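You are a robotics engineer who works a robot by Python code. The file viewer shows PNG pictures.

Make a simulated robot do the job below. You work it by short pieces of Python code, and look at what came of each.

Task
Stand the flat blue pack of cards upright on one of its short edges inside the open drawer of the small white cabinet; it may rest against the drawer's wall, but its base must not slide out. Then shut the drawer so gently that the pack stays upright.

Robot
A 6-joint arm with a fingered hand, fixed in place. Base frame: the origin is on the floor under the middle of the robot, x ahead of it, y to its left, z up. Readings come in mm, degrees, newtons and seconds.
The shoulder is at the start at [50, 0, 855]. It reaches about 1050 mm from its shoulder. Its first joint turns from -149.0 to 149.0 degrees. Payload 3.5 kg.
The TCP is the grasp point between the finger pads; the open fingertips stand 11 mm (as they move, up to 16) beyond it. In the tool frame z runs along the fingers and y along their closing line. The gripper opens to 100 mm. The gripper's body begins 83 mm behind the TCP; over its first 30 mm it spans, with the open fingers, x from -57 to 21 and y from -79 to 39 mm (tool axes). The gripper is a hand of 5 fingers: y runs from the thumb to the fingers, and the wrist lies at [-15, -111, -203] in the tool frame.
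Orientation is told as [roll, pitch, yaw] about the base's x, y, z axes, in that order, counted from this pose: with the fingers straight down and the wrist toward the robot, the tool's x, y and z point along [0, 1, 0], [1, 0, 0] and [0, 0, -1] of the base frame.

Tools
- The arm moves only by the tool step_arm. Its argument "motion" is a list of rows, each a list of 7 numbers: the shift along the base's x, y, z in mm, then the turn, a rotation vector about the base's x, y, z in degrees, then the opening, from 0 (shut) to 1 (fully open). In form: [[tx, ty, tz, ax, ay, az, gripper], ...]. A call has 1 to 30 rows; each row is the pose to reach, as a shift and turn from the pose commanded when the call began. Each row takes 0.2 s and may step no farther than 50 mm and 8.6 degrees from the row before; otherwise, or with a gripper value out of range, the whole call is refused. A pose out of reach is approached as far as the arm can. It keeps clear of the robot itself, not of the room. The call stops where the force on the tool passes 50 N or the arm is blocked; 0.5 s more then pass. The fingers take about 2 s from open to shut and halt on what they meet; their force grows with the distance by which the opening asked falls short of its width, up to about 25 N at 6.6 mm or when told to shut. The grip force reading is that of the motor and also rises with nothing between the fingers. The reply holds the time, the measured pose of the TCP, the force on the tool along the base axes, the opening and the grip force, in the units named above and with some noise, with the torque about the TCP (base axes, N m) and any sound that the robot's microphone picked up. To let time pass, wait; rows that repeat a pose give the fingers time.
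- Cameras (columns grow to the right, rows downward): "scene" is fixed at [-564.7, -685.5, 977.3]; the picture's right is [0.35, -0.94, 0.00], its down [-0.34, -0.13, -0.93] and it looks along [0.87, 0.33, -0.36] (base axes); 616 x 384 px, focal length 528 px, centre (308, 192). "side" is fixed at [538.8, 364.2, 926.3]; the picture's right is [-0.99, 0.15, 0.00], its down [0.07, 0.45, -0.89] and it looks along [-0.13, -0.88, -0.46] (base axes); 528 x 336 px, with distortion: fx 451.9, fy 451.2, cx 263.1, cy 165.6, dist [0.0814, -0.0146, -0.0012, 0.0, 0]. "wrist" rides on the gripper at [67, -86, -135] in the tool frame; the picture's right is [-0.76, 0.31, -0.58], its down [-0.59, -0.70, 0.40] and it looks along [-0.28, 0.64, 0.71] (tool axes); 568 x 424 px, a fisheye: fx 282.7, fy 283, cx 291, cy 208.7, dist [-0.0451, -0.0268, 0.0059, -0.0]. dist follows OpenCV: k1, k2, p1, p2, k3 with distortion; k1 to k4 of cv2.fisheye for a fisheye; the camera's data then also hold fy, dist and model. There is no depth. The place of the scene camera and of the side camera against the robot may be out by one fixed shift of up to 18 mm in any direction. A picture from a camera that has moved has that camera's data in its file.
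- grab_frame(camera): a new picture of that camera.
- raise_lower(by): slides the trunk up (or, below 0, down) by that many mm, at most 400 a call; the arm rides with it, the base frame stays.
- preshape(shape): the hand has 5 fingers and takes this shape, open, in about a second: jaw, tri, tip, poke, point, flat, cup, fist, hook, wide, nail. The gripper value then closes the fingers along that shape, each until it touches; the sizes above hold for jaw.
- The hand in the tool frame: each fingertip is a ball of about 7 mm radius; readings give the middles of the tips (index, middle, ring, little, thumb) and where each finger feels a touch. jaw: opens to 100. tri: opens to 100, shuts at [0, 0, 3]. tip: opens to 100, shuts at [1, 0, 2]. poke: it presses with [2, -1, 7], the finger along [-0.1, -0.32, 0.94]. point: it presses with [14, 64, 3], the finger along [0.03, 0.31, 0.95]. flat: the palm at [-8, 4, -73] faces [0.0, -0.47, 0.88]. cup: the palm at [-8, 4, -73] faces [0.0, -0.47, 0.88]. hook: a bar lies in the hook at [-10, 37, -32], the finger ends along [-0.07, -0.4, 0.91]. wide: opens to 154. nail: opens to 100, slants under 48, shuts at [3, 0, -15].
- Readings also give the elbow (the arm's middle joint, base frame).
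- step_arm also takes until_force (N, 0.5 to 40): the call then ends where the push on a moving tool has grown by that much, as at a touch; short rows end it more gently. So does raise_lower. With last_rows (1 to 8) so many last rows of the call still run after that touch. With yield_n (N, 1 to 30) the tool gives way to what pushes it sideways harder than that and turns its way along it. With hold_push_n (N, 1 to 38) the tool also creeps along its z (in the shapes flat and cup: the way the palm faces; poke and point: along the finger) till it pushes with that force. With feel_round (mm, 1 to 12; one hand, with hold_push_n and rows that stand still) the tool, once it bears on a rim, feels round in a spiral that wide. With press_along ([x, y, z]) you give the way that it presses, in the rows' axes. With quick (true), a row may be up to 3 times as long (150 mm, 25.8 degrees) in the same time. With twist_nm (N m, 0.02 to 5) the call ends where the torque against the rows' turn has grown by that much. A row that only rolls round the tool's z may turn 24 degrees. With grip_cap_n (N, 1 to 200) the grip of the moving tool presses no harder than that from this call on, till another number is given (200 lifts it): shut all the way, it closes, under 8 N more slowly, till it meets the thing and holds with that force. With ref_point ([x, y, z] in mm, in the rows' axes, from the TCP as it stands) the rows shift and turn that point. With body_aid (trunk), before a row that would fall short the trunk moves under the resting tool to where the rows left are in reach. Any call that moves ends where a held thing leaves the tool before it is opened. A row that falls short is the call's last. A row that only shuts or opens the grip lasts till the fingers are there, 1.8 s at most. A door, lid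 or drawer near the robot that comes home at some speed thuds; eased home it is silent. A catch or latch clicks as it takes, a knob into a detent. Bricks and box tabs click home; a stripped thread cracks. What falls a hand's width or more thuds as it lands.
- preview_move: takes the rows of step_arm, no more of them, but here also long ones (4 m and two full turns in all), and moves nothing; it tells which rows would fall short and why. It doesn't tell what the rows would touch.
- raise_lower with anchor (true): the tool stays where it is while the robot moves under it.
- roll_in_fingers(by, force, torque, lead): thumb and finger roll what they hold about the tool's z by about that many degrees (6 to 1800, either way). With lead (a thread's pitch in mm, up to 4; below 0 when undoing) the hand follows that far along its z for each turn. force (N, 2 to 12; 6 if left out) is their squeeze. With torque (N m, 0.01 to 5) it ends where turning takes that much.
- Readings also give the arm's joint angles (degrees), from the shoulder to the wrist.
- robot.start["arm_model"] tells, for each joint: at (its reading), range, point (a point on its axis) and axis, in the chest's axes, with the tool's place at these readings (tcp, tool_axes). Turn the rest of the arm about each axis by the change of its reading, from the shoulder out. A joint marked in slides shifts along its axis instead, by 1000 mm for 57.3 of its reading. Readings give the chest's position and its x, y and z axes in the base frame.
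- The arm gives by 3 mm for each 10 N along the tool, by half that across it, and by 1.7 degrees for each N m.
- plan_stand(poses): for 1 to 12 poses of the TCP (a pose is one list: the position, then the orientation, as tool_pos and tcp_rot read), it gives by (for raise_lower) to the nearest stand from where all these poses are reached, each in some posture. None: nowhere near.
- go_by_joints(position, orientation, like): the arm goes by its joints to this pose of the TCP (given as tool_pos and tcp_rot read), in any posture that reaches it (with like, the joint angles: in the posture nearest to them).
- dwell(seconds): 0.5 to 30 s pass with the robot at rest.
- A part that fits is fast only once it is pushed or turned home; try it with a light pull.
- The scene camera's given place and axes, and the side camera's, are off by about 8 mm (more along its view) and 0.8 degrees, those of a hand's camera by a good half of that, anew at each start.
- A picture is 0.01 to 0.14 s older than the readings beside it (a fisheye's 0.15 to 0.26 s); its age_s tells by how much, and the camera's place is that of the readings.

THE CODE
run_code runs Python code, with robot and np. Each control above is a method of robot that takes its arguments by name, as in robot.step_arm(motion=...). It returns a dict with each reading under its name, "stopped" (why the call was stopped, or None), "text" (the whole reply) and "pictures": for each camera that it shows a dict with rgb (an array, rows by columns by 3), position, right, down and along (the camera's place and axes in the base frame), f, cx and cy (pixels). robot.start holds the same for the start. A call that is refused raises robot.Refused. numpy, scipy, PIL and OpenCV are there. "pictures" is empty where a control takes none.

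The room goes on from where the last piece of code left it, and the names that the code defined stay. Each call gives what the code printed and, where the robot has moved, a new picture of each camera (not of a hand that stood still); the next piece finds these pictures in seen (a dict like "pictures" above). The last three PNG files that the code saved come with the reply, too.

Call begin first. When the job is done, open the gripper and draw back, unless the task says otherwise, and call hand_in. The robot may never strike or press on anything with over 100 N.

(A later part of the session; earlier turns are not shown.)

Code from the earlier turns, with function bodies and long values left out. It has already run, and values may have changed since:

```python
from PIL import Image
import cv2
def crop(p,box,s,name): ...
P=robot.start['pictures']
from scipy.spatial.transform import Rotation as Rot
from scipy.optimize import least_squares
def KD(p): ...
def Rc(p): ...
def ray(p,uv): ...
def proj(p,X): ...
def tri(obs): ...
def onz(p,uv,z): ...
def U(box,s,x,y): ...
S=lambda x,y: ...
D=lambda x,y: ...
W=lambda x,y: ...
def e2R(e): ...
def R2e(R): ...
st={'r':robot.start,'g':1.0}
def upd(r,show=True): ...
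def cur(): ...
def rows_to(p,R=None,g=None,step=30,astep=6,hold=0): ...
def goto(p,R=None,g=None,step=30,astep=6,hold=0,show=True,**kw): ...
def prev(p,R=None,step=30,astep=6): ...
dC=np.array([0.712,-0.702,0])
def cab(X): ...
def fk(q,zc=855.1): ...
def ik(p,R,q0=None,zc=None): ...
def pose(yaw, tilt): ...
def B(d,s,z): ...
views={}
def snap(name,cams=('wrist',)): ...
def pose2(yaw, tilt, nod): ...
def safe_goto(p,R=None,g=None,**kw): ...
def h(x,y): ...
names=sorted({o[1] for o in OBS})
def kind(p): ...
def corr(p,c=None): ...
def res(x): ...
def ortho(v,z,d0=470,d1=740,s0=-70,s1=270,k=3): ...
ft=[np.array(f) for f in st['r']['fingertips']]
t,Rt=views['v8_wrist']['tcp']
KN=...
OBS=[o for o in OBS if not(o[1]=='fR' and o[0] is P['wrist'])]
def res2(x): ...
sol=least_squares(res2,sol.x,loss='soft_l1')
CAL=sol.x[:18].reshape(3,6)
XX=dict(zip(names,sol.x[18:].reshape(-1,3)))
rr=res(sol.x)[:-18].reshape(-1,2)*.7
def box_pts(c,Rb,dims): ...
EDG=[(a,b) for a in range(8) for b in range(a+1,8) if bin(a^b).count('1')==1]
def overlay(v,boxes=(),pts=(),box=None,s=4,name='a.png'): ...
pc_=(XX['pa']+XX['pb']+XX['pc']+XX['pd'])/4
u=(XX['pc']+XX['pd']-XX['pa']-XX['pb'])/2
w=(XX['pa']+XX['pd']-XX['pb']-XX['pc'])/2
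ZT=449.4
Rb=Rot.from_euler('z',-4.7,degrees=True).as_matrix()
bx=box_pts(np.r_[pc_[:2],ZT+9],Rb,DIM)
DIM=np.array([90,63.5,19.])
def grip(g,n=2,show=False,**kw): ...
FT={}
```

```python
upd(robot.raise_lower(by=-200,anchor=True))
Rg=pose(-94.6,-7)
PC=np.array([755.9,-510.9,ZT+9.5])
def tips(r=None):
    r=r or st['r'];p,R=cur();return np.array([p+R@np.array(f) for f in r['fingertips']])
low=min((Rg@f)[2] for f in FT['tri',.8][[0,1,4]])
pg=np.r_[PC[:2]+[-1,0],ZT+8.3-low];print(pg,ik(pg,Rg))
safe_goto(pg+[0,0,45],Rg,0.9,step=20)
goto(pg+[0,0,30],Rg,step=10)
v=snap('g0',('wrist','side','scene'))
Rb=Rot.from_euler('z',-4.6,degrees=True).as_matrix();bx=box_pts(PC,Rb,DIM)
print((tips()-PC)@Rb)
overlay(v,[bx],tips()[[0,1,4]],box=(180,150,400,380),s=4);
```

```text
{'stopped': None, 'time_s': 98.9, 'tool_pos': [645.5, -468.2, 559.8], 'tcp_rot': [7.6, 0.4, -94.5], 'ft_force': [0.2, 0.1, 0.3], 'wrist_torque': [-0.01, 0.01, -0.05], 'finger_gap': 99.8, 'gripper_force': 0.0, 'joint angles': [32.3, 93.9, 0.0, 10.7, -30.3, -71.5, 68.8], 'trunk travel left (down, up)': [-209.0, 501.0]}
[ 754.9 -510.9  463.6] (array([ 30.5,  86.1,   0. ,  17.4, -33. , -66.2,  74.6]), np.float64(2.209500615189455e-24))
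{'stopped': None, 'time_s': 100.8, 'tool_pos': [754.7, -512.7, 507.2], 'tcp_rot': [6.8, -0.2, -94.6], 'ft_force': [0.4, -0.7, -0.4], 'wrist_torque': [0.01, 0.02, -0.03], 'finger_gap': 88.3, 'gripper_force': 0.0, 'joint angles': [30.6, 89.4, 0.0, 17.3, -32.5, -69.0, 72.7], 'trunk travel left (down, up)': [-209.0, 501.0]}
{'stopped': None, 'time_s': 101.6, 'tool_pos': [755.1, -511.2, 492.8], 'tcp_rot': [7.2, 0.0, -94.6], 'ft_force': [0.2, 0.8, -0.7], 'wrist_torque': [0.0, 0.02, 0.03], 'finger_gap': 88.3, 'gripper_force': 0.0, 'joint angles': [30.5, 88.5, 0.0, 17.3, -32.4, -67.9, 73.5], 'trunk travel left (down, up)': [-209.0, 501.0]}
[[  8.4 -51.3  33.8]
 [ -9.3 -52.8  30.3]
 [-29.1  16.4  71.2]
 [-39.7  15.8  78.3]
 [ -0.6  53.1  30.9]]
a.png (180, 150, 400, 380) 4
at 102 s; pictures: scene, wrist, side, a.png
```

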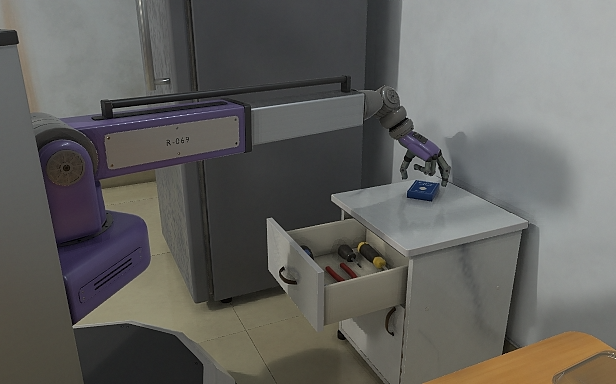

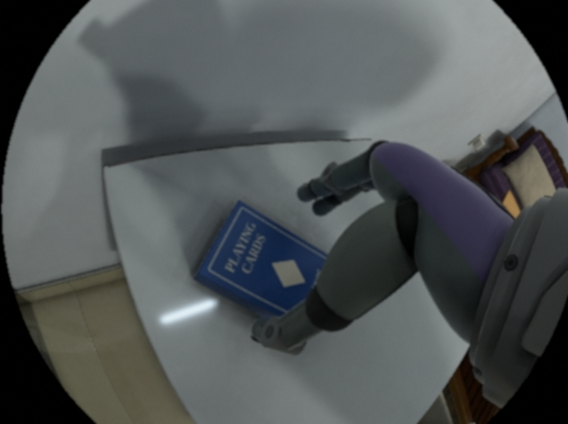

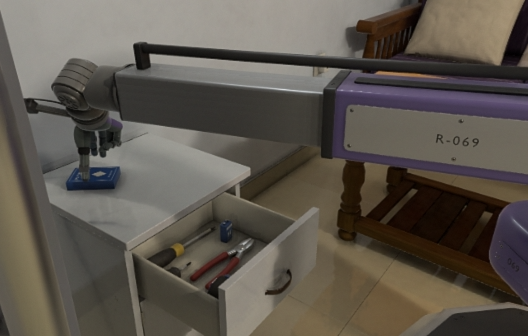

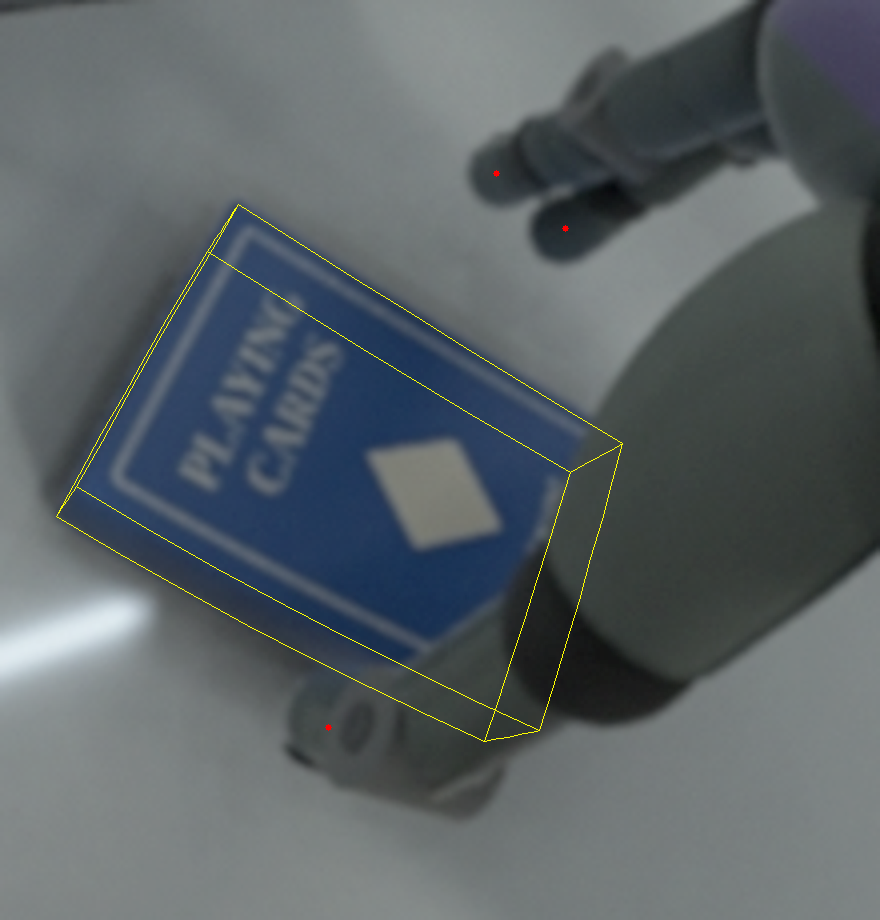

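```python
goto(pg+[0,0,10],Rg,step=8)
goto(pg,Rg,step=3,until_force=4)
print((tips()-PC)@Rb)
grip(0.72,2,grip_cap_n=12)
r=grip(0.0,3,True);print(r['text'])
print((tips()-PC)@Rb)
p,R=cur()
r=goto(p+[0,0,25],None,step=5,hold=3)
v=snap('g1',('wrist','side','scene'))
p1,R1=cur()
HOLD=(R.T@(PC-p),R.T@Rb)
def held():
    p,R=cur();return p+R@HOLD[0],R@HOLD[1]
overlay(v,[box_pts(*held(),DIM)],tips()[[0,1,4]],box=(180,150,400,380),s=4);
overlay(views['g1_side'],[box_pts(*held(),DIM)],name='b.png');
```

```text
{'stopped': None, 'time_s': 103.2, 'tool_pos': [753.9, -510.5, 475.1], 'tcp_rot': [7.2, 0.0, -94.6], 'ft_force': [0.1, 0.9, -1.0], 'wrist_torque': [0.02, 0.01, -0.02], 'finger_gap': 88.3, 'gripper_force': 0.1, 'joint angles': [30.5, 87.1, 0.0, 17.3, -32.7, -66.8, 74.3], 'trunk travel left (down, up)': [-209.0, 501.0]}
{'stopped': None, 'time_s': 104.4, 'tool_pos': [755.8, -511.4, 464.1], 'tcp_rot': [7.2, 0.0, -94.6], 'ft_force': [0.6, 0.3, 0.4], 'wrist_torque': [0.0, 0.01, -0.01], 'finger_gap': 88.3, 'gripper_force': 0.1, 'joint angles': [30.5, 86.3, 0.0, 17.4, -32.9, -66.1, 74.8], 'trunk travel left (down, up)': [-209.0, 501.0]}
[[  9.1 -51.4   5.1]
 [ -8.6 -52.9   1.6]
 [-28.4  16.3  42.5]
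 [-39.   15.7  49.6]
 [  0.1  53.    2.2]]
{'stopped': None, 'time_s': 107.2, 'tool_pos': [754.7, -509.6, 465.7], 'tcp_rot': [6.8, 0.1, -94.6], 'ft_force': [0.4, -0.7, 1.8], 'wrist_torque': [0.06, -0.01, 0.0], 'finger_gap': 57.2, 'gripper_force': 11.7, 'joint angles': [30.4, 86.3, 0.0, 17.4, -33.0, -66.6, 74.6], 'trunk travel left (down, up)': [-209.0, 501.0]}
time_s: 107.2
tool_pos: [754.7, -509.6, 465.7]
tcp_rot: [6.8, 0.1, -94.6]
ft_force: [0.4, -0.7, 1.8]
mean force: [-0.09, -0.06, 0.4]
wrist_torque: [0.06, -0.01, 0.0]
finger_gap: 57.2
gripper_force: 11.7
shape: tri
fingertips: [[8.7, 36.6, 3.5], [-8.3, 36.4, 4.3], [-22.6, -20.4, -51.0], [-31.1, -17.8, -60.4], [0.9, -40.1, 2.7]]
touch: [[9.1, 30.3, 2.0], [-8.4, 30.9, 4.8], -, -, [0.5, -34.7, 3.2]]
joint angles: [30.4, 86.3, 0.0, 17.4, -33.0, -66.6, 74.6]
elbow: [637.9, -347.5, 673.6]
joints allow a turn about the tool's z of: [10.0, -110.0]
trunk travel left (down, up): [-209.0, 501.0]
chest position: [0.7, -1.0, 715.6]
chest axes: [[1.0, 0.0, -0.0008], [0.0, 1.0, 0.0003], [0.0008, -0.0003, 1.0]]
[[  7.8 -35.4   4.3]
 [ -9.  -35.2   1.5]
 [-29.8  21.5  54.8]
 [-39.3  18.9  63.1]
 [ -0.1  41.3   4.3]]
{'stopped': None, 'time_s': 109.0, 'tool_pos': [755.2, -510.0, 489.2], 'tcp_rot': [6.8, 0.0, -94.7], 'ft_force': [0.8, -0.6, -1.7], 'wrist_torque': [0.01, 0.01, 0.01], 'finger_gap': 58.5, 'gripper_force': 12.0, 'joint angles': [30.3, 88.1, 0.0, 17.4, -32.7, -68.1, 73.6], 'trunk travel left (down, up)': [-209.0, 501.0]}
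a.png (180, 150, 400, 380) 4
b.png (38, 131, 143, 205) 8
at 110 s; pictures: scene, wrist, side, a.png, b.png
```

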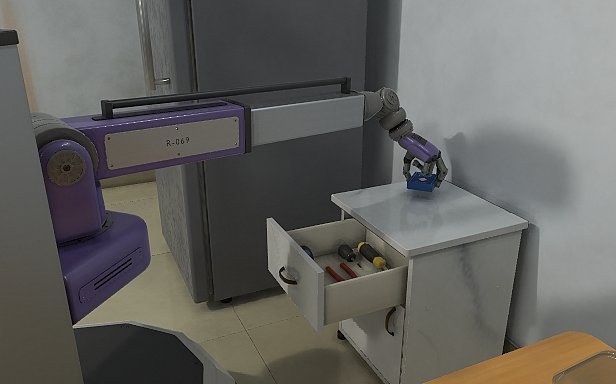

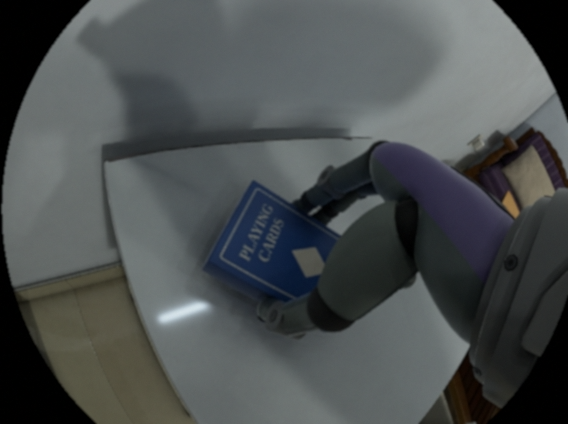

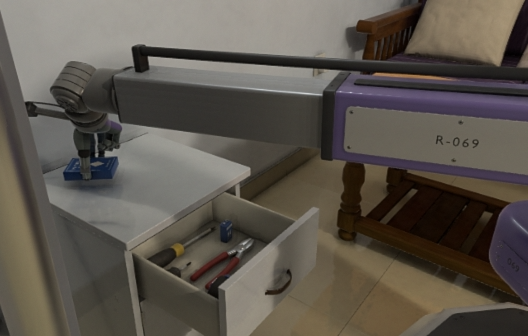

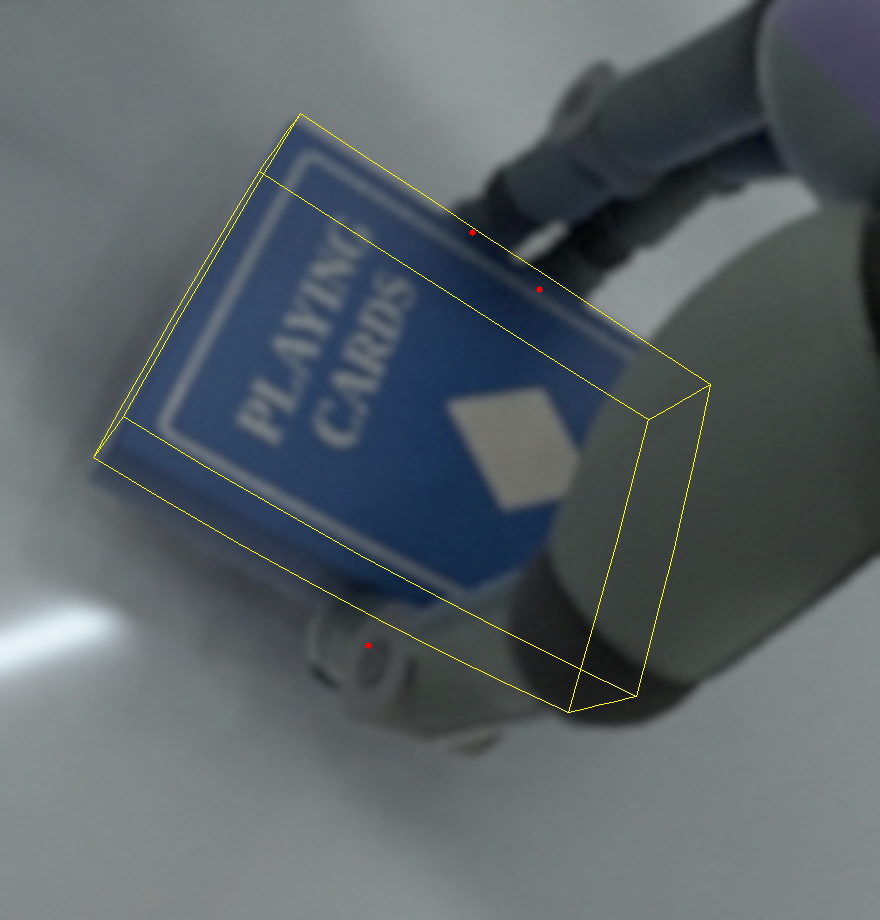

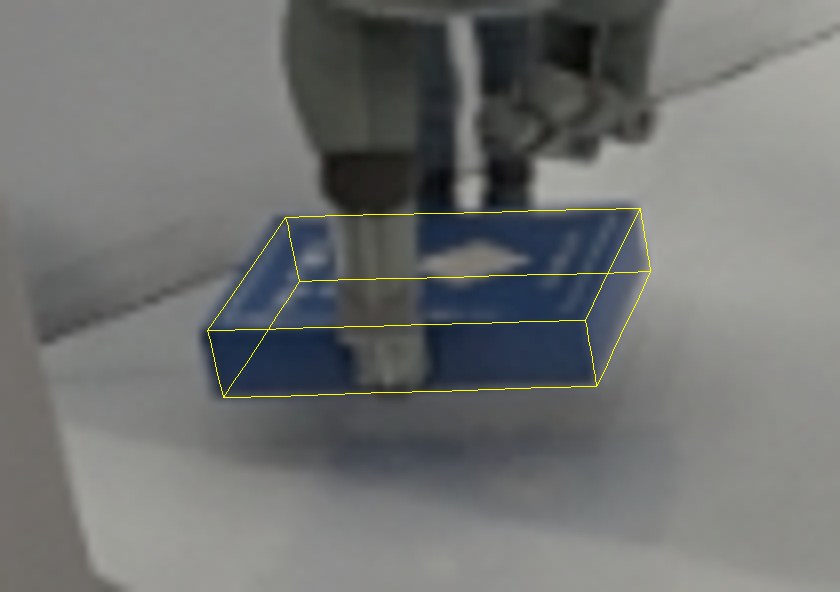

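```python
C1=B(770,100,ZT+9.5)
for t,z in[(25,462),(0,530),(-30,530),(-65,530),(-65,505)]:
    print(t,ik(B(770,110,z),pose(-44.6,t),zc=715)[0], ik(B(770,110,z),pose(-44.6,t),zc=800)[0])
print(ik(B(770,110,525),pose(-134.6,0),zc=800)[0],ik(B(616,182,375),pose(-134.6,0),zc=800)[0],ik(B(616,182,530),pose(-134.6,0),zc=800)[0])
Rb1=Rot.from_euler('z',45.4,degrees=True).as_matrix()
Rp=Rb1@HOLD[1].T; pp=C1-Rp@HOLD[0]
safe_goto(pp+[0,0,25],Rp,step=12,astep=4)
goto(pp+[0,0,7],Rp,step=5)
r=goto(pp+[0,0,-4],Rp,step=1.5,until_force=2.5)
print(pp,held()[0]-C1)
```

```text
25 [ 31.3  84.4   0.    9.4 -34.8 -54.8  17.7] [ 31.3  77.    0.   10.2 -38.3 -48.8  23.3]
0 [ 39.1  91.6   0.    8.4  -4.  -54.8   6.7] [ 39.1  83.9   0.    8.6  -4.5 -47.1   7.4]
-30 [ 48.3  88.4   0.    8.3  32.9 -53.6  -4.9] [ 48.3  80.7   0.    8.8  36.6 -47.2 -10.6]
-65 [ 55.1  79.9   0.    9.4  73.  -59.2 -15.9] [ 55.1  72.6   0.   10.6  77.3 -57.4 -24.1]
-65 [ 55.1  77.7   0.    9.7  74.3 -58.6 -18.3] [ 55.1  70.6   0.   11.   78.6 -56.9 -26.5]
[ 30.1  84.4   0.   15.3 -35.7 -94.2 104.9] [ 20.1  70.3   0.   10.3 -33.2 -88.1 121. ] [ 20.1  83.8   0.    8.3 -33.7 -99.3 113.5]
{'stopped': None, 'time_s': 112.5, 'tool_pos': [616.1, -469.3, 490.9], 'tcp_rot': [7.0, 0.0, -44.9], 'ft_force': [0.3, 0.2, -0.7], 'wrist_torque': [0.0, -0.02, 0.0], 'finger_gap': 58.5, 'gripper_force': 12.1, 'joint angles': [42.3, 87.8, 0.0, 8.2, 5.2, -50.6, 2.9], 'trunk travel left (down, up)': [-209.0, 501.0]}
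{'stopped': None, 'time_s': 113.7, 'tool_pos': [617.4, -470.5, 472.9], 'tcp_rot': [7.0, 0.3, -44.5], 'ft_force': [-0.4, 1.0, -0.9], 'wrist_torque': [0.01, -0.01, 0.0], 'finger_gap': 58.5, 'gripper_force': 11.6, 'joint angles': [42.4, 86.2, 0.0, 8.3, 5.7, -49.2, 2.1], 'trunk travel left (down, up)': [-209.0, 501.0]}
{'stopped': "stopped in row 8: the force on the tool changed by as much as was asked; the commanded pose now lies on the row's line, as far along as the tool got", 'time_s': 115.8, 'tool_pos': [616.8, -469.1, 465.1], 'tcp_rot': [7.0, 0.2, -44.5], 'ft_force': [0.4, 1.4, 0.6], 'wrist_torque': [-0.02, 0.02, 0.01], 'finger_gap': 58.5, 'gripper_force': 11.6, 'joint angles': [42.4, 85.4, 0.0, 8.3, 5.8, -48.4, 2.0], 'trunk travel left (down, up)': [-211.0, 499.0]}
[ 616.7 -469.4  465.7] [ 0.1  0.4 -0.6]
at 116 s; pictures: scene, wrist, side
```

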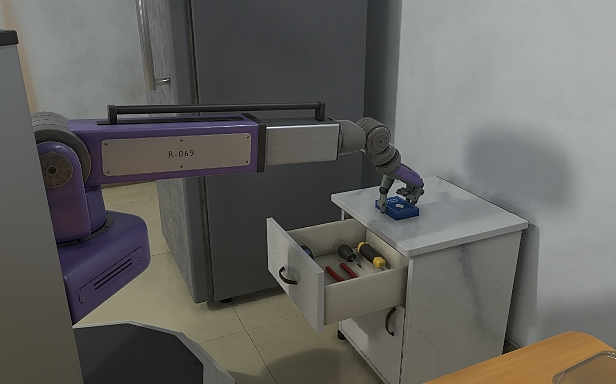

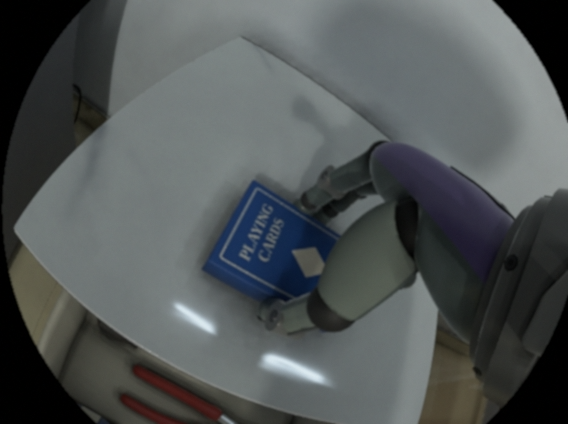

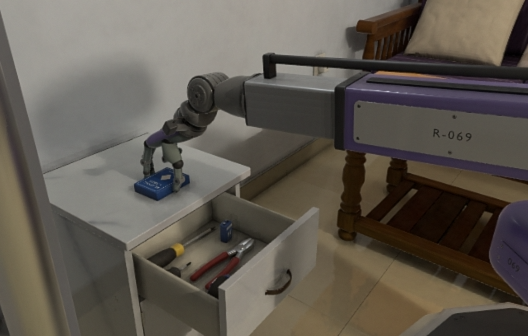

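```python
grip(0.7,2);grip(0.88,3,True)
p,R=cur()
goto(p+[0,0,35],None,step=10)
R1g=pose(-44.6,25)
low=min((R1g@f)[2] for f in FT['tri',.62][[0,1,4]])
pg=B(770,112,ZT+8.0-low)-np.r_[(R1g@[0,0,3.5])[:2],0];print(pg,cab(pg))
safe_goto(pg+[0,0,35],R1g,step=10,astep=4)
v=snap('g2',('wrist','side','scene'))
bx=box_pts(C1,Rb1,DIM)
print((tips()-C1)@Rb1)
overlay(v,[bx],tips()[[0,1,4]],box=(180,150,400,380),s=4);
overlay(views['g2_side'],[bx],name='b.png');overlay(views['g2_scene'],[bx],name='c.png');
```

```text
{'stopped': None, 'time_s': 118.7, 'tool_pos': [616.8, -469.2, 465.0], 'tcp_rot': [7.0, 0.2, -44.5], 'ft_force': [-0.4, 0.1, 0.0], 'wrist_torque': [0.01, 0.02, 0.0], 'finger_gap': 89.9, 'gripper_force': 0.0, 'joint angles': [42.4, 85.4, 0.0, 8.3, 5.8, -48.4, 2.0], 'trunk travel left (down, up)': [-211.0, 499.0]}
{'stopped': None, 'time_s': 120.0, 'tool_pos': [616.5, -470.4, 500.2], 'tcp_rot': [7.0, 0.2, -44.5], 'ft_force': [1.0, -0.7, 0.6], 'wrist_torque': [-0.02, -0.05, 0.02], 'finger_gap': 89.9, 'gripper_force': 0.1, 'joint angles': [42.4, 88.7, 0.0, 8.2, 5.5, -51.6, 2.4], 'trunk travel left (down, up)': [-211.0, 499.0]}
[ 627.9 -459.7  464.8] [769.8 113.5 464.8]
{'stopped': None, 'time_s': 122.3, 'tool_pos': [626.9, -457.5, 498.5], 'tcp_rot': [-25.2, -0.1, -44.6], 'ft_force': [-0.6, -1.0, -0.8], 'wrist_torque': [0.04, 0.02, 0.04], 'finger_gap': 89.9, 'gripper_force': 0.1, 'joint angles': [30.9, 87.7, 0.0, 9.2, -34.1, -57.6, 15.9], 'trunk travel left (down, up)': [-211.0, 499.0]}
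[[ 21.2 -47.4  34.8]
 [  4.2 -48.7  39.4]
 [ 11.1  17.8  86.5]
 [  5.5  17.9  98.3]
 [ 13.5  53.7  36.7]]
a.png (180, 150, 400, 380) 4
b.png (107, 141, 213, 225) 8
c.png (351, 170, 444, 245) 9
at 123 s; pictures: scene, wrist, side, a.png, b.png, c.png
```

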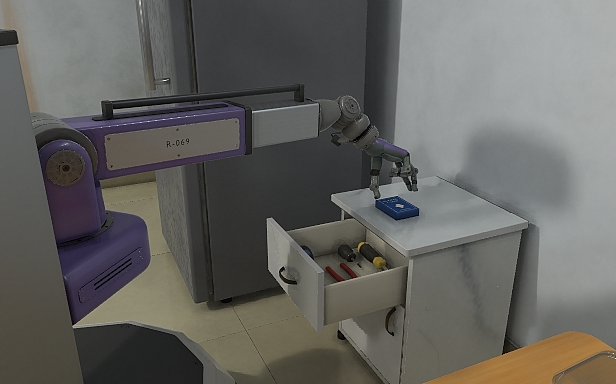

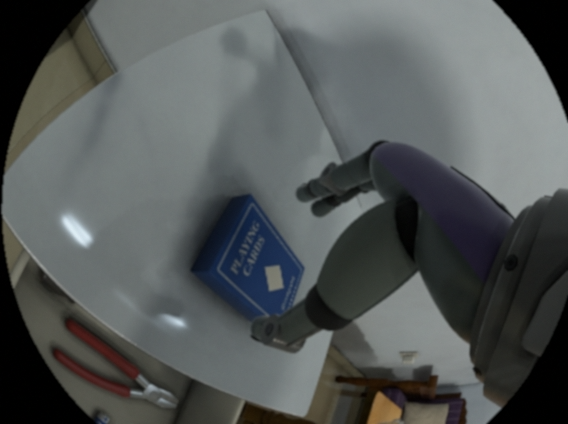

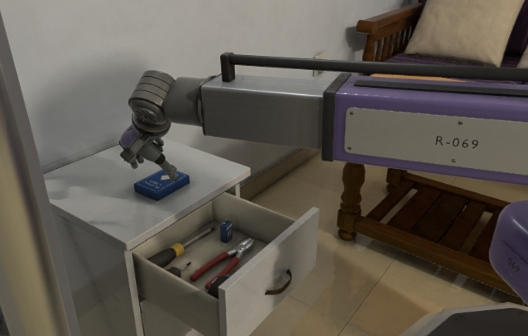

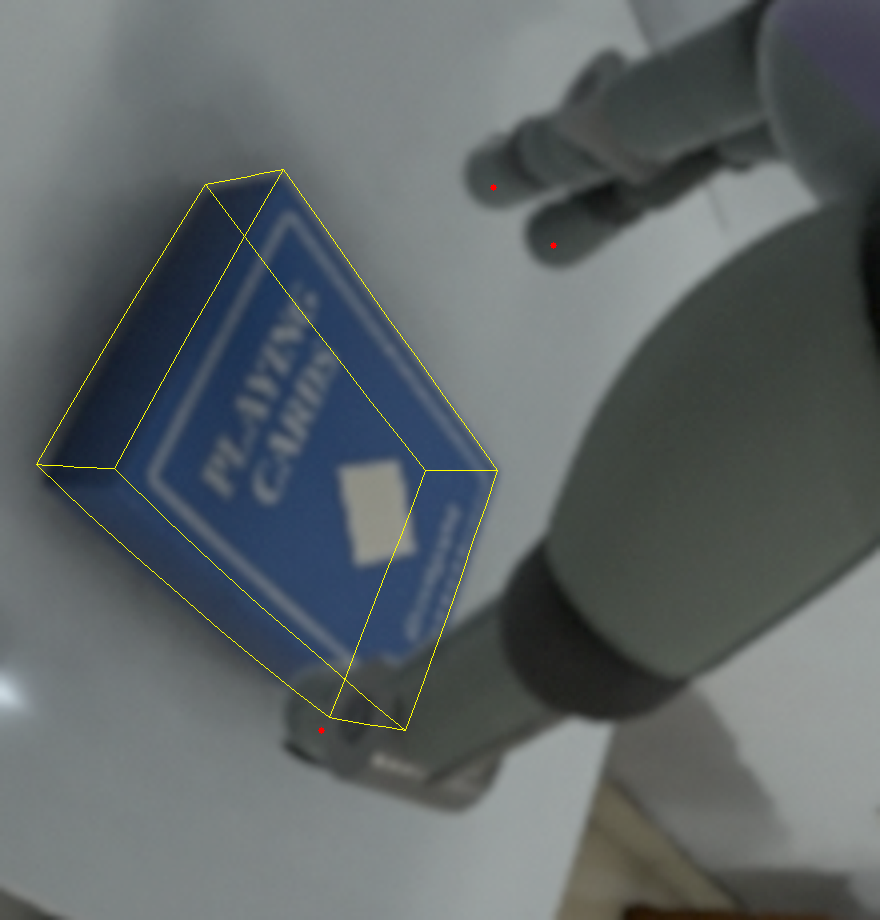

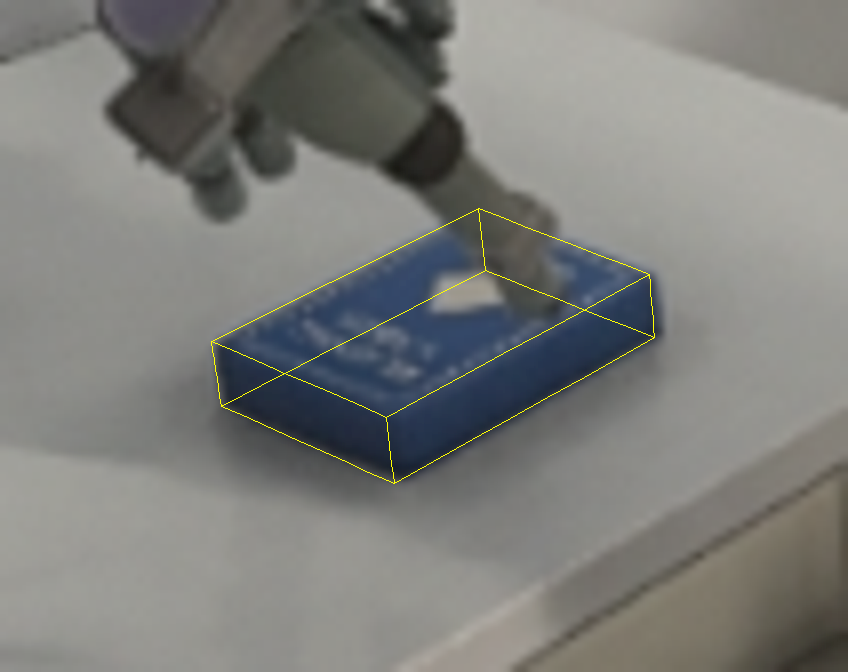

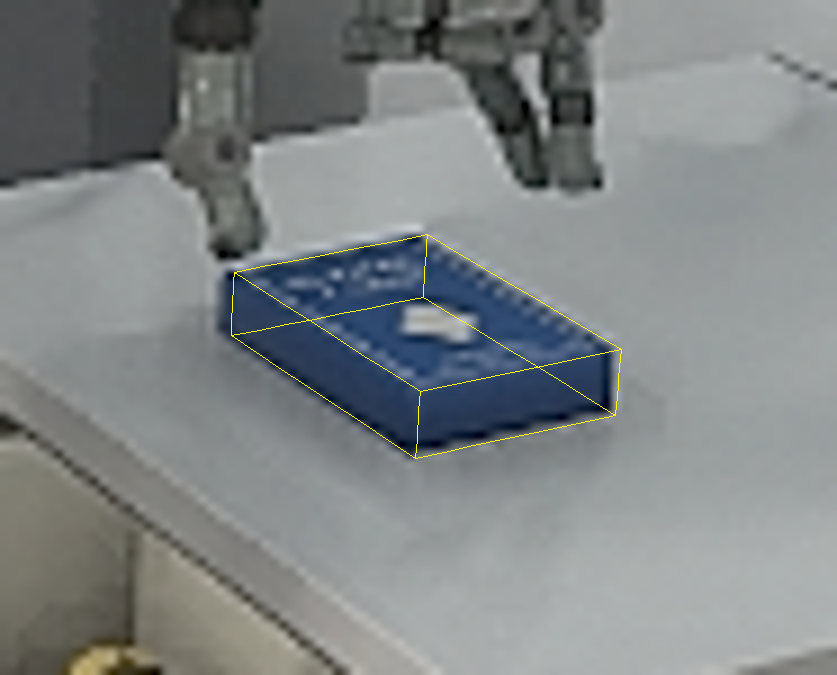

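```python
C1=B(767,100,ZT+9.5)
pg=pg-2*dC
goto(pg+[0,0,10],R1g,step=8)
goto(pg,R1g,step=2.5,until_force=4)
print((tips()-C1)@Rb1)
grip(0.72,2,grip_cap_n=15)
r=grip(0.0,3,True);print(r['fingertips'],r['touch'],r.get('mean force'))
print((tips()-C1)@Rb1)
p,R=cur()
HOLD=(R.T@(C1-p),R.T@Rb1)
r=goto(p+[0,0,25],None,step=5,hold=3);print(r['touch'])
v=snap('g3',('wrist','side','scene'))
b=box_pts(*held(),DIM)
overlay(v,[b],tips()[[0,1,4]],box=(180,150,400,380),s=4);
overlay(views['g3_side'],[b],name='b.png');overlay(views['g3_scene'],[b],name='c.png');
```

```text
{'stopped': None, 'time_s': 123.8, 'tool_pos': [629.6, -459.8, 476.3], 'tcp_rot': [-25.2, -0.1, -44.6], 'ft_force': [0.2, 0.2, 0.3], 'wrist_torque': [-0.02, 0.03, 0.03], 'finger_gap': 89.9, 'gripper_force': 0.1, 'joint angles': [30.9, 85.6, 0.0, 9.3, -34.7, -55.9, 17.2], 'trunk travel left (down, up)': [-211.0, 499.0]}
{'stopped': None, 'time_s': 125.2, 'tool_pos': [626.4, -457.7, 465.4], 'tcp_rot': [-25.2, -0.1, -44.6], 'ft_force': [-0.2, 0.2, 0.5], 'wrist_torque': [0.02, 0.02, 0.0], 'finger_gap': 89.9, 'gripper_force': 0.0, 'joint angles': [30.9, 84.6, 0.0, 9.2, -35.1, -55.0, 17.9], 'trunk travel left (down, up)': [-211.0, 499.0]}
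[[ 20.7 -50.2   1.7]
 [  3.7 -51.5   6.3]
 [ 10.7  15.   53.4]
 [  5.1  15.1  65.2]
 [ 13.   50.9   3.6]]
{'stopped': None, 'time_s': 128.3, 'tool_pos': [626.3, -457.6, 465.5], 'tcp_rot': [-25.2, 0.0, -44.6], 'ft_force': [0.6, 0.5, 0.3], 'wrist_torque': [0.0, 0.06, -0.01], 'finger_gap': 57.0, 'gripper_force': 15.0, 'joint angles': [30.9, 84.7, 0.0, 9.2, -35.1, -55.2, 17.8], 'trunk travel left (down, up)': [-211.0, 499.0]}
[[9.1, 35.6, 4.1], [-8.6, 37.0, 4.2], [-22.9, -19.6, -50.4], [-31.1, -17.9, -60.0], [-0.9, -40.7, 2.7]] [[9.2, 30.5, 2.3], [-9.8, 31.2, 3.3], None, None, [0.1, -34.6, 3.2]] [0.1, 0.11, 0.28]
[[ 20.4 -36.   -1. ]
 [  4.3 -37.4   6.5]
 [ 14.6  19.2  62. ]
 [ 11.3  17.5  74.1]
 [ 11.9  40.3   4.5]]
{'stopped': None, 'time_s': 130.0, 'tool_pos': [625.6, -458.1, 489.4], 'tcp_rot': [-25.1, -0.1, -44.6], 'ft_force': [0.0, -0.1, -1.4], 'wrist_torque': [0.02, 0.0, -0.02], 'finger_gap': 57.2, 'gripper_force': 15.4, 'joint angles': [31.0, 86.8, 0.0, 9.1, -34.2, -56.8, 16.4], 'trunk travel left (down, up)': [-211.0, 499.0]}
[[9.7, 31.2, 2.0], [-8.1, 30.9, 4.6], None, None, [0.0, -35.1, 2.7]]
a.png (180, 150, 400, 380) 4
b.png (107, 131, 213, 215) 8
c.png (350, 162, 444, 236) 9
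at 131 s; pictures: scene, wrist, side, a.png, b.png, c.png
```

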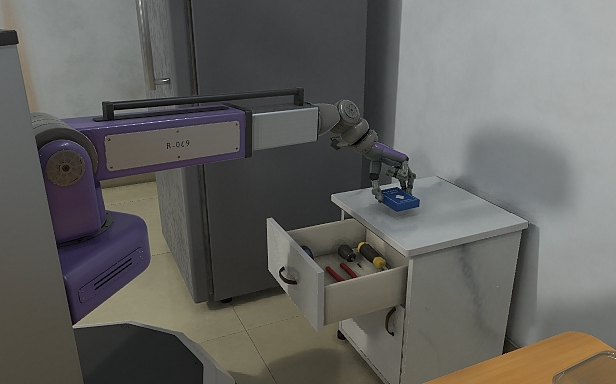

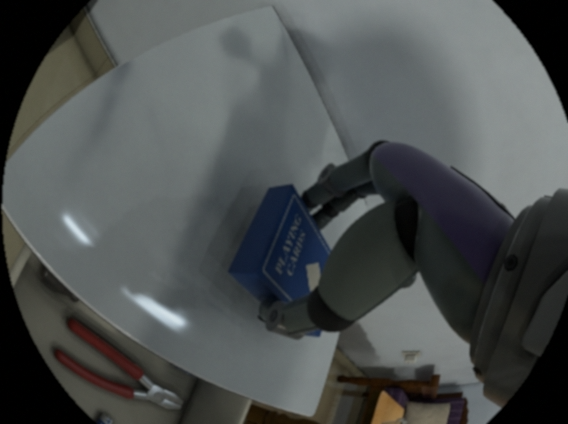

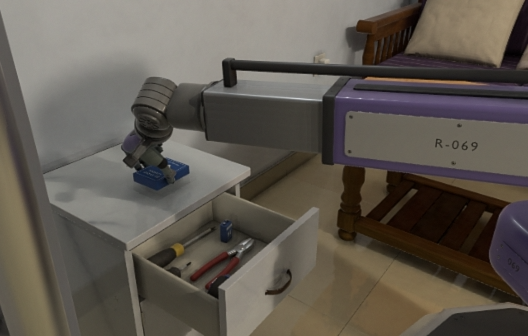

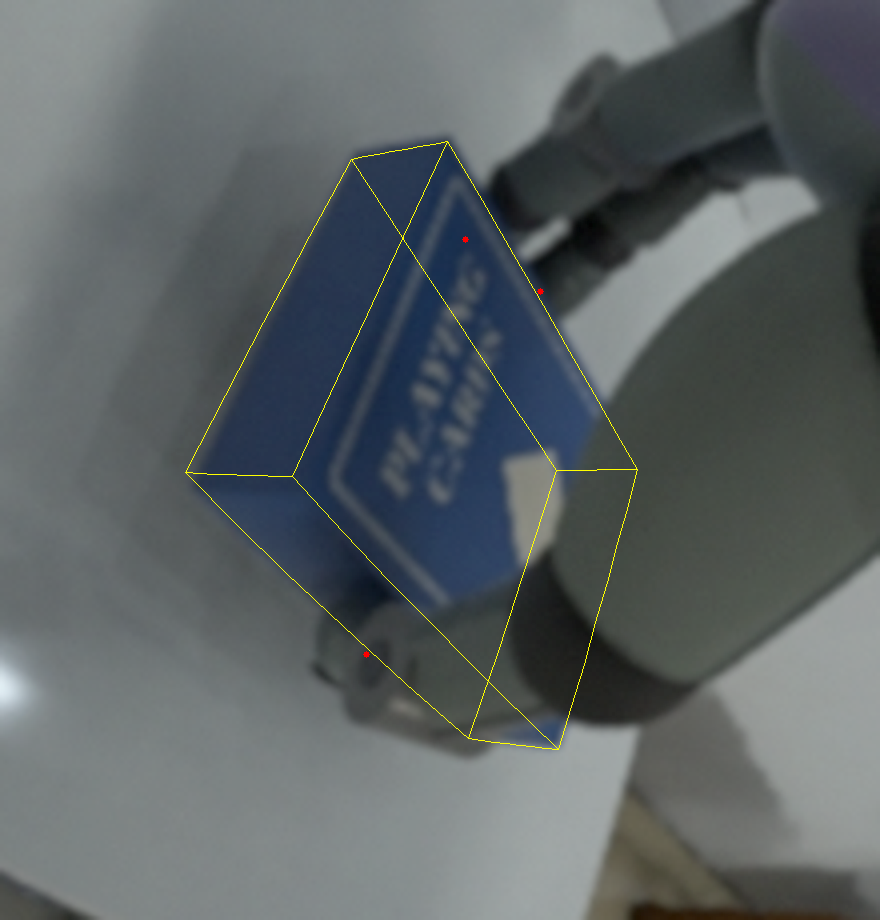

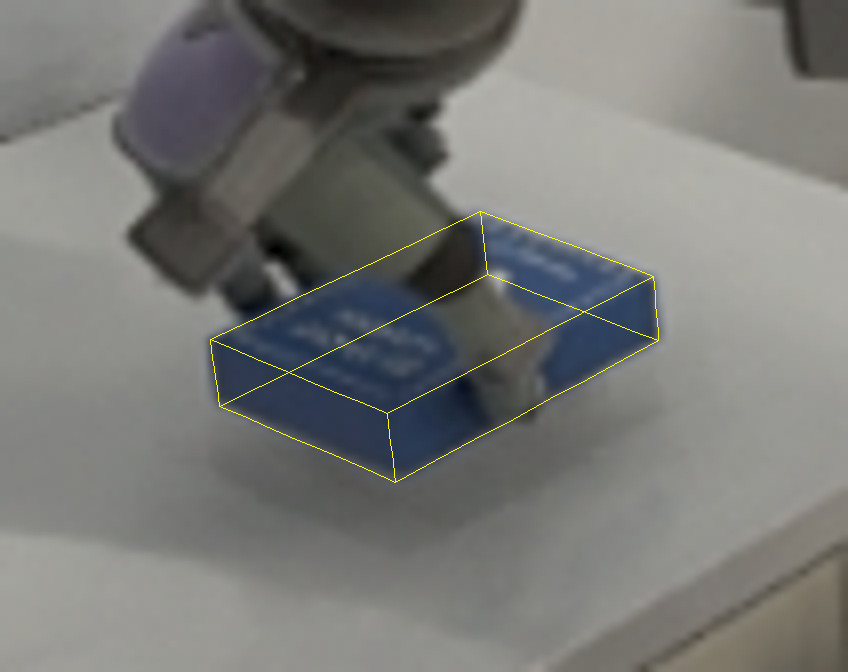

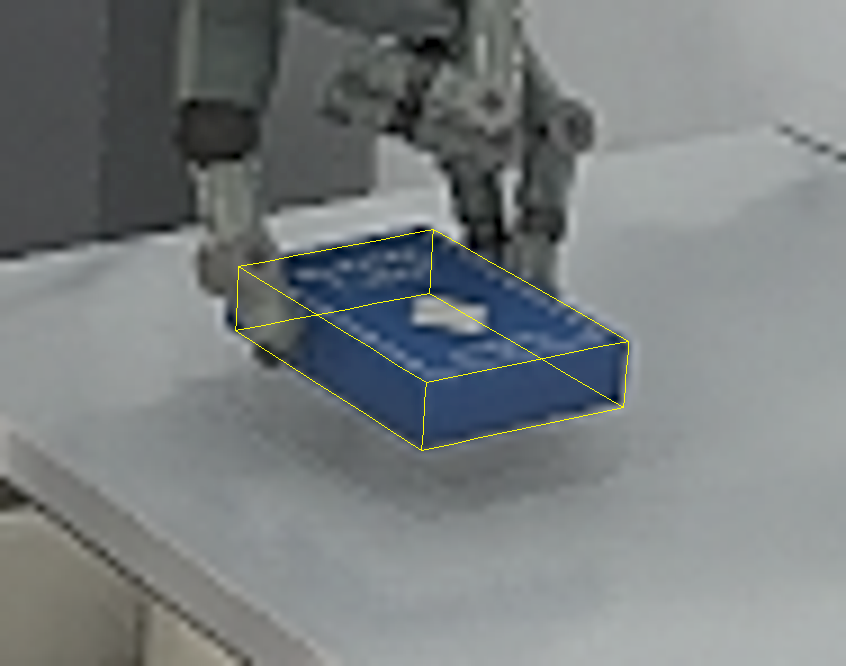

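```python
print('table', cab(tri([(corr(P['scene']),(572,332)),(corr(P['side']),(301,114))])[0]))
upd(robot.raise_lower(by=70))
p,R=cur()
Rup=np.array([[0,0,1.],-dC,np.cross([0,0,1.],-dC)]).T; Rup=Rot.from_matrix(Rup).as_matrix()
print(Rb1,Rup)
C2=B(765,130,ZT+45)
Rp=Rup@HOLD[1].T; pp=C2-Rp@HOLD[0]; print(R2e(Rp),cab(pp))
safe_goto(pp+[0,0,50],Rp,step=10,astep=3.5,hold=2)
v=snap('g4',('wrist','side','scene'));print(st['r']['touch'])
b=box_pts(*held(),DIM)
overlay(v,[b],tips()[[0,1,4]],box=(180,150,400,380),s=4);
overlay(views['g4_side'],[b],name='b.png');overlay(views['g4_scene'],[b],name='c.png');
```

```text
table [ 750.9 -421.3  451.8]
{'stopped': None, 'time_s': 131.9, 'tool_pos': [626.2, -457.6, 559.4], 'tcp_rot': [-25.1, -0.1, -44.6], 'ft_force': [-0.1, -0.5, -1.2], 'wrist_torque': [0.02, 0.01, 0.02], 'finger_gap': 57.1, 'gripper_force': 14.9, 'joint angles': [30.9, 86.8, 0.0, 9.1, -34.3, -56.8, 16.4], 'trunk travel left (down, up)': [-281.0, 429.0]}
[[ 0.7 -0.7  0. ]
 [ 0.7  0.7  0. ]
 [ 0.   0.   1. ]] [[-0.  -0.7 -0.7]
 [-0.   0.7 -0.7]
 [ 1.  -0.  -0. ]]
[ 64.8  -0.  -44.6] [765.2 123.4 508.3]
{'stopped': None, 'time_s': 138.3, 'tool_pos': [631.0, -449.6, 558.0], 'tcp_rot': [64.9, 0.0, -44.4], 'ft_force': [-0.7, 0.3, -1.2], 'wrist_torque': [0.0, -0.04, 0.04], 'finger_gap': 58.1, 'gripper_force': 15.0, 'joint angles': [54.0, 76.2, 0.0, 9.5, 75.1, -57.3, -19.8], 'trunk travel left (down, up)': [-281.0, 429.0]}
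[[8.6, 31.8, 2.2], [-9.3, 31.3, 4.0], None, None, [0.4, -34.8, 2.9]]
a.png (180, 150, 400, 380) 4
b.png (103, 99, 189, 203) 8
c.png (351, 125, 430, 216) 9
at 139 s; pictures: scene, wrist, side, a.png, b.png, c.png
```

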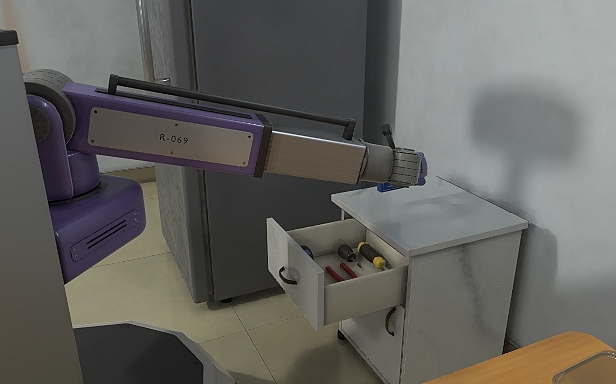

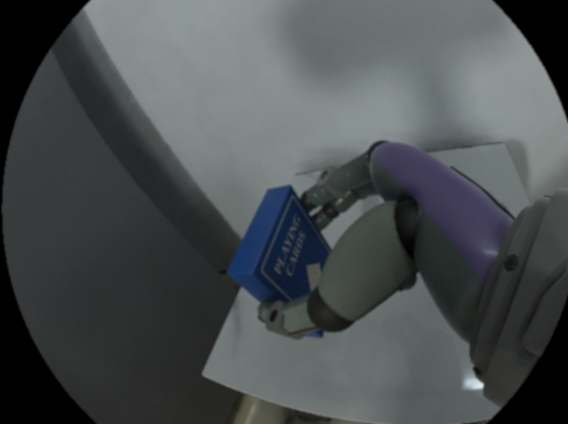

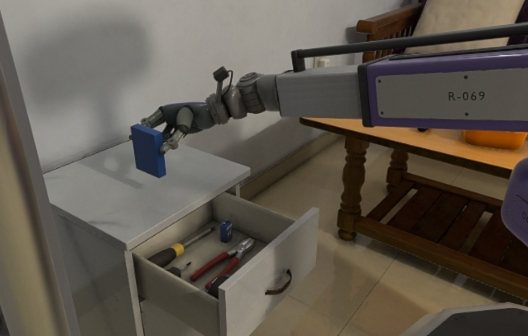

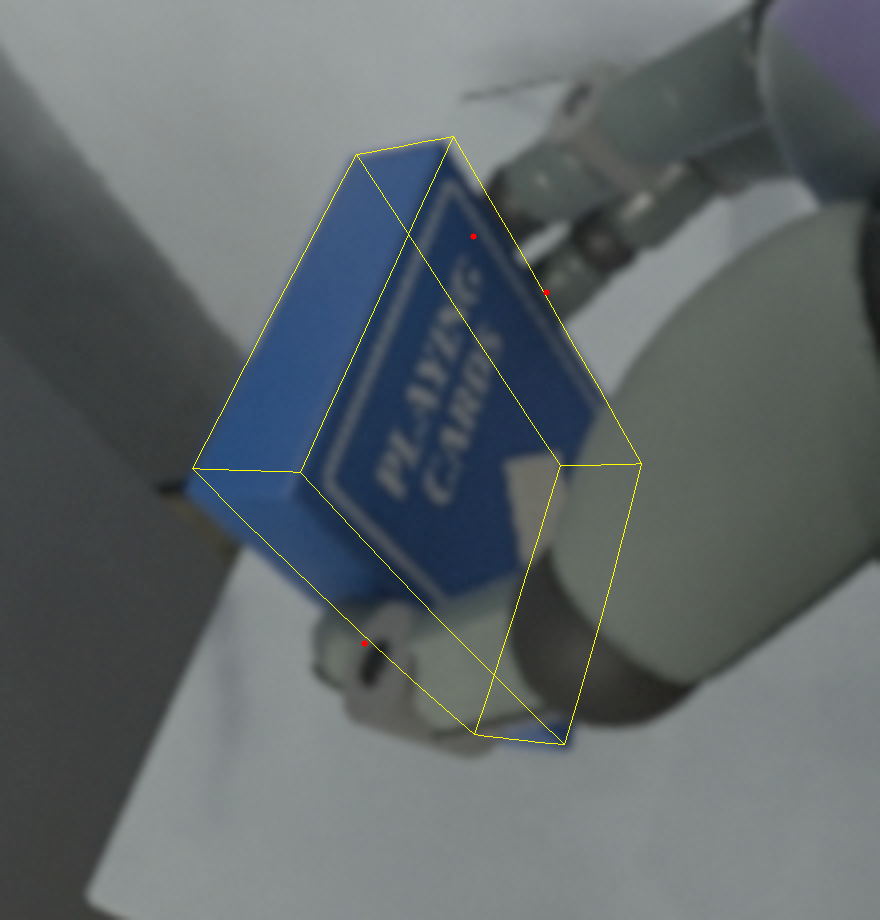

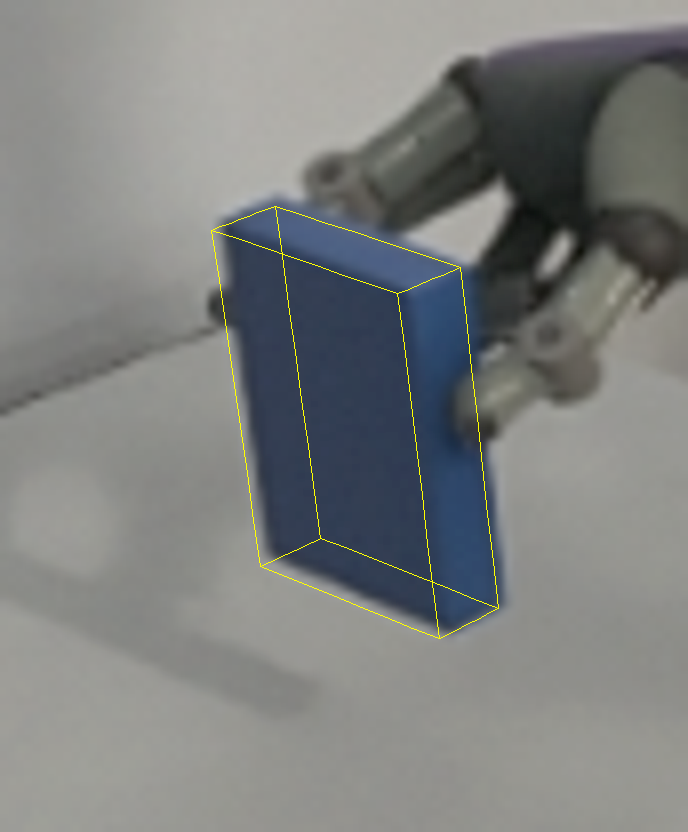

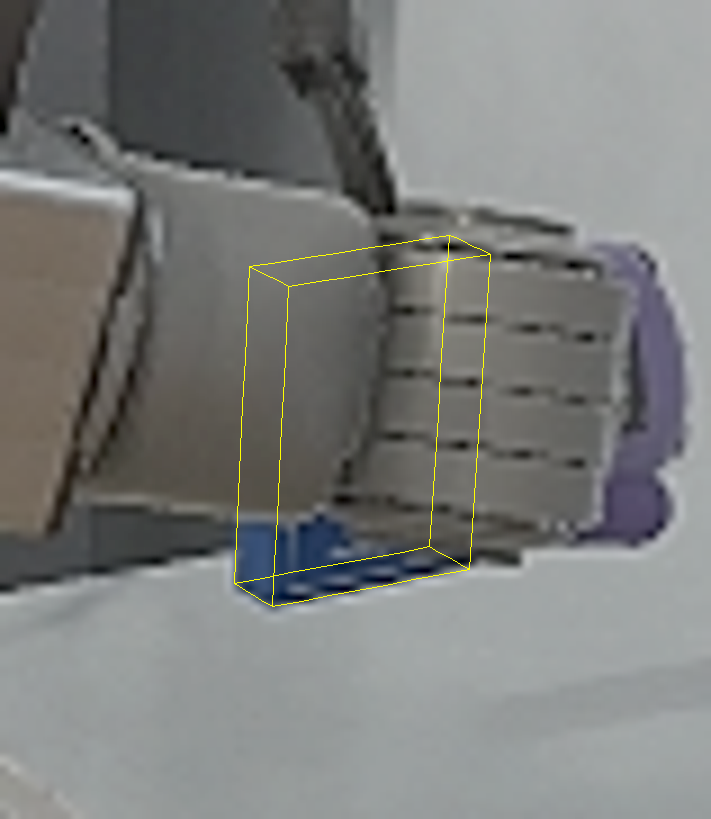

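```python
goto(pp+[0,0,10],Rp,step=6,until_force=5)
r=upd(robot.dwell(seconds=1));print(r.get('mean force'))
r=goto(pp+[0,0,-5],Rp,step=1.0,until_force=2.5)
r=upd(robot.dwell(seconds=1));print(r.get('mean force'),held()[0]-C2)
v=snap('g5',('wrist','side','scene'));print(st['r']['touch'])
b=box_pts(*held(),DIM)
overlay(v,[b],tips()[[0,1,4]],box=(180,150,400,380),s=4);
overlay(views['g5_side'],[b],name='b.png');overlay(views['g5_scene'],[b],name='c.png');
```

```text
{'stopped': None, 'time_s': 140.8, 'tool_pos': [631.3, -448.6, 518.9], 'tcp_rot': [64.9, 0.0, -44.4], 'ft_force': [-0.1, 0.3, -1.6], 'wrist_torque': [-0.04, 0.0, 0.03], 'finger_gap': 57.1, 'gripper_force': 14.8, 'joint angles': [53.9, 72.8, 0.0, 10.1, 77.3, -56.4, -23.8], 'trunk travel left (down, up)': [-281.0, 429.0]}
{'stopped': None, 'time_s': 141.8, 'tool_pos': [631.3, -448.7, 519.2], 'tcp_rot': [64.8, 0.0, -44.4], 'ft_force': [0.1, -1.3, -0.6], 'wrist_torque': [0.02, 0.01, 0.02], 'finger_gap': 57.1, 'gripper_force': 15.5, 'joint angles': [53.9, 72.8, 0.0, 10.1, 77.3, -56.4, -23.7], 'trunk travel left (down, up)': [-281.0, 429.0]}
[0.17, 0.28, -0.86]
{'stopped': "stopped in row 13: the force on the tool changed by as much as was asked; the commanded pose now lies on the row's line, as far along as the tool got", 'time_s': 144.9, 'tool_pos': [633.0, -449.8, 509.9], 'tcp_rot': [64.9, 0.1, -44.4], 'ft_force': [-0.3, 0.3, -0.1], 'wrist_torque': [0.03, 0.03, 0.01], 'finger_gap': 58.3, 'gripper_force': 14.7, 'joint angles': [53.9, 72.1, 0.0, 10.3, 77.7, -56.3, -24.5], 'trunk travel left (down, up)': [-281.0, 429.0]}
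{'stopped': None, 'time_s': 145.9, 'tool_pos': [633.0, -449.8, 510.0], 'tcp_rot': [64.9, 0.1, -44.4], 'ft_force': [0.5, -0.3, -0.5], 'wrist_torque': [0.0, 0.02, 0.01], 'finger_gap': 58.6, 'gripper_force': 14.8, 'joint angles': [53.9, 72.1, 0.0, 10.3, 77.7, -56.3, -24.5], 'trunk travel left (down, up)': [-281.0, 429.0]}
[-0.08, 0.31, -0.23] [ 1.4 -0.3  1.7]
[[7.9, 30.1, 0.5], [-9.1, 31.9, 4.9], None, None, [1.0, -34.8, 3.3]]
a.png (180, 150, 400, 380) 4
b.png (106, 121, 191, 224) 8
c.png (350, 144, 429, 234) 10
at 146 s; pictures: scene, wrist, side, a.png, b.png, c.png
```

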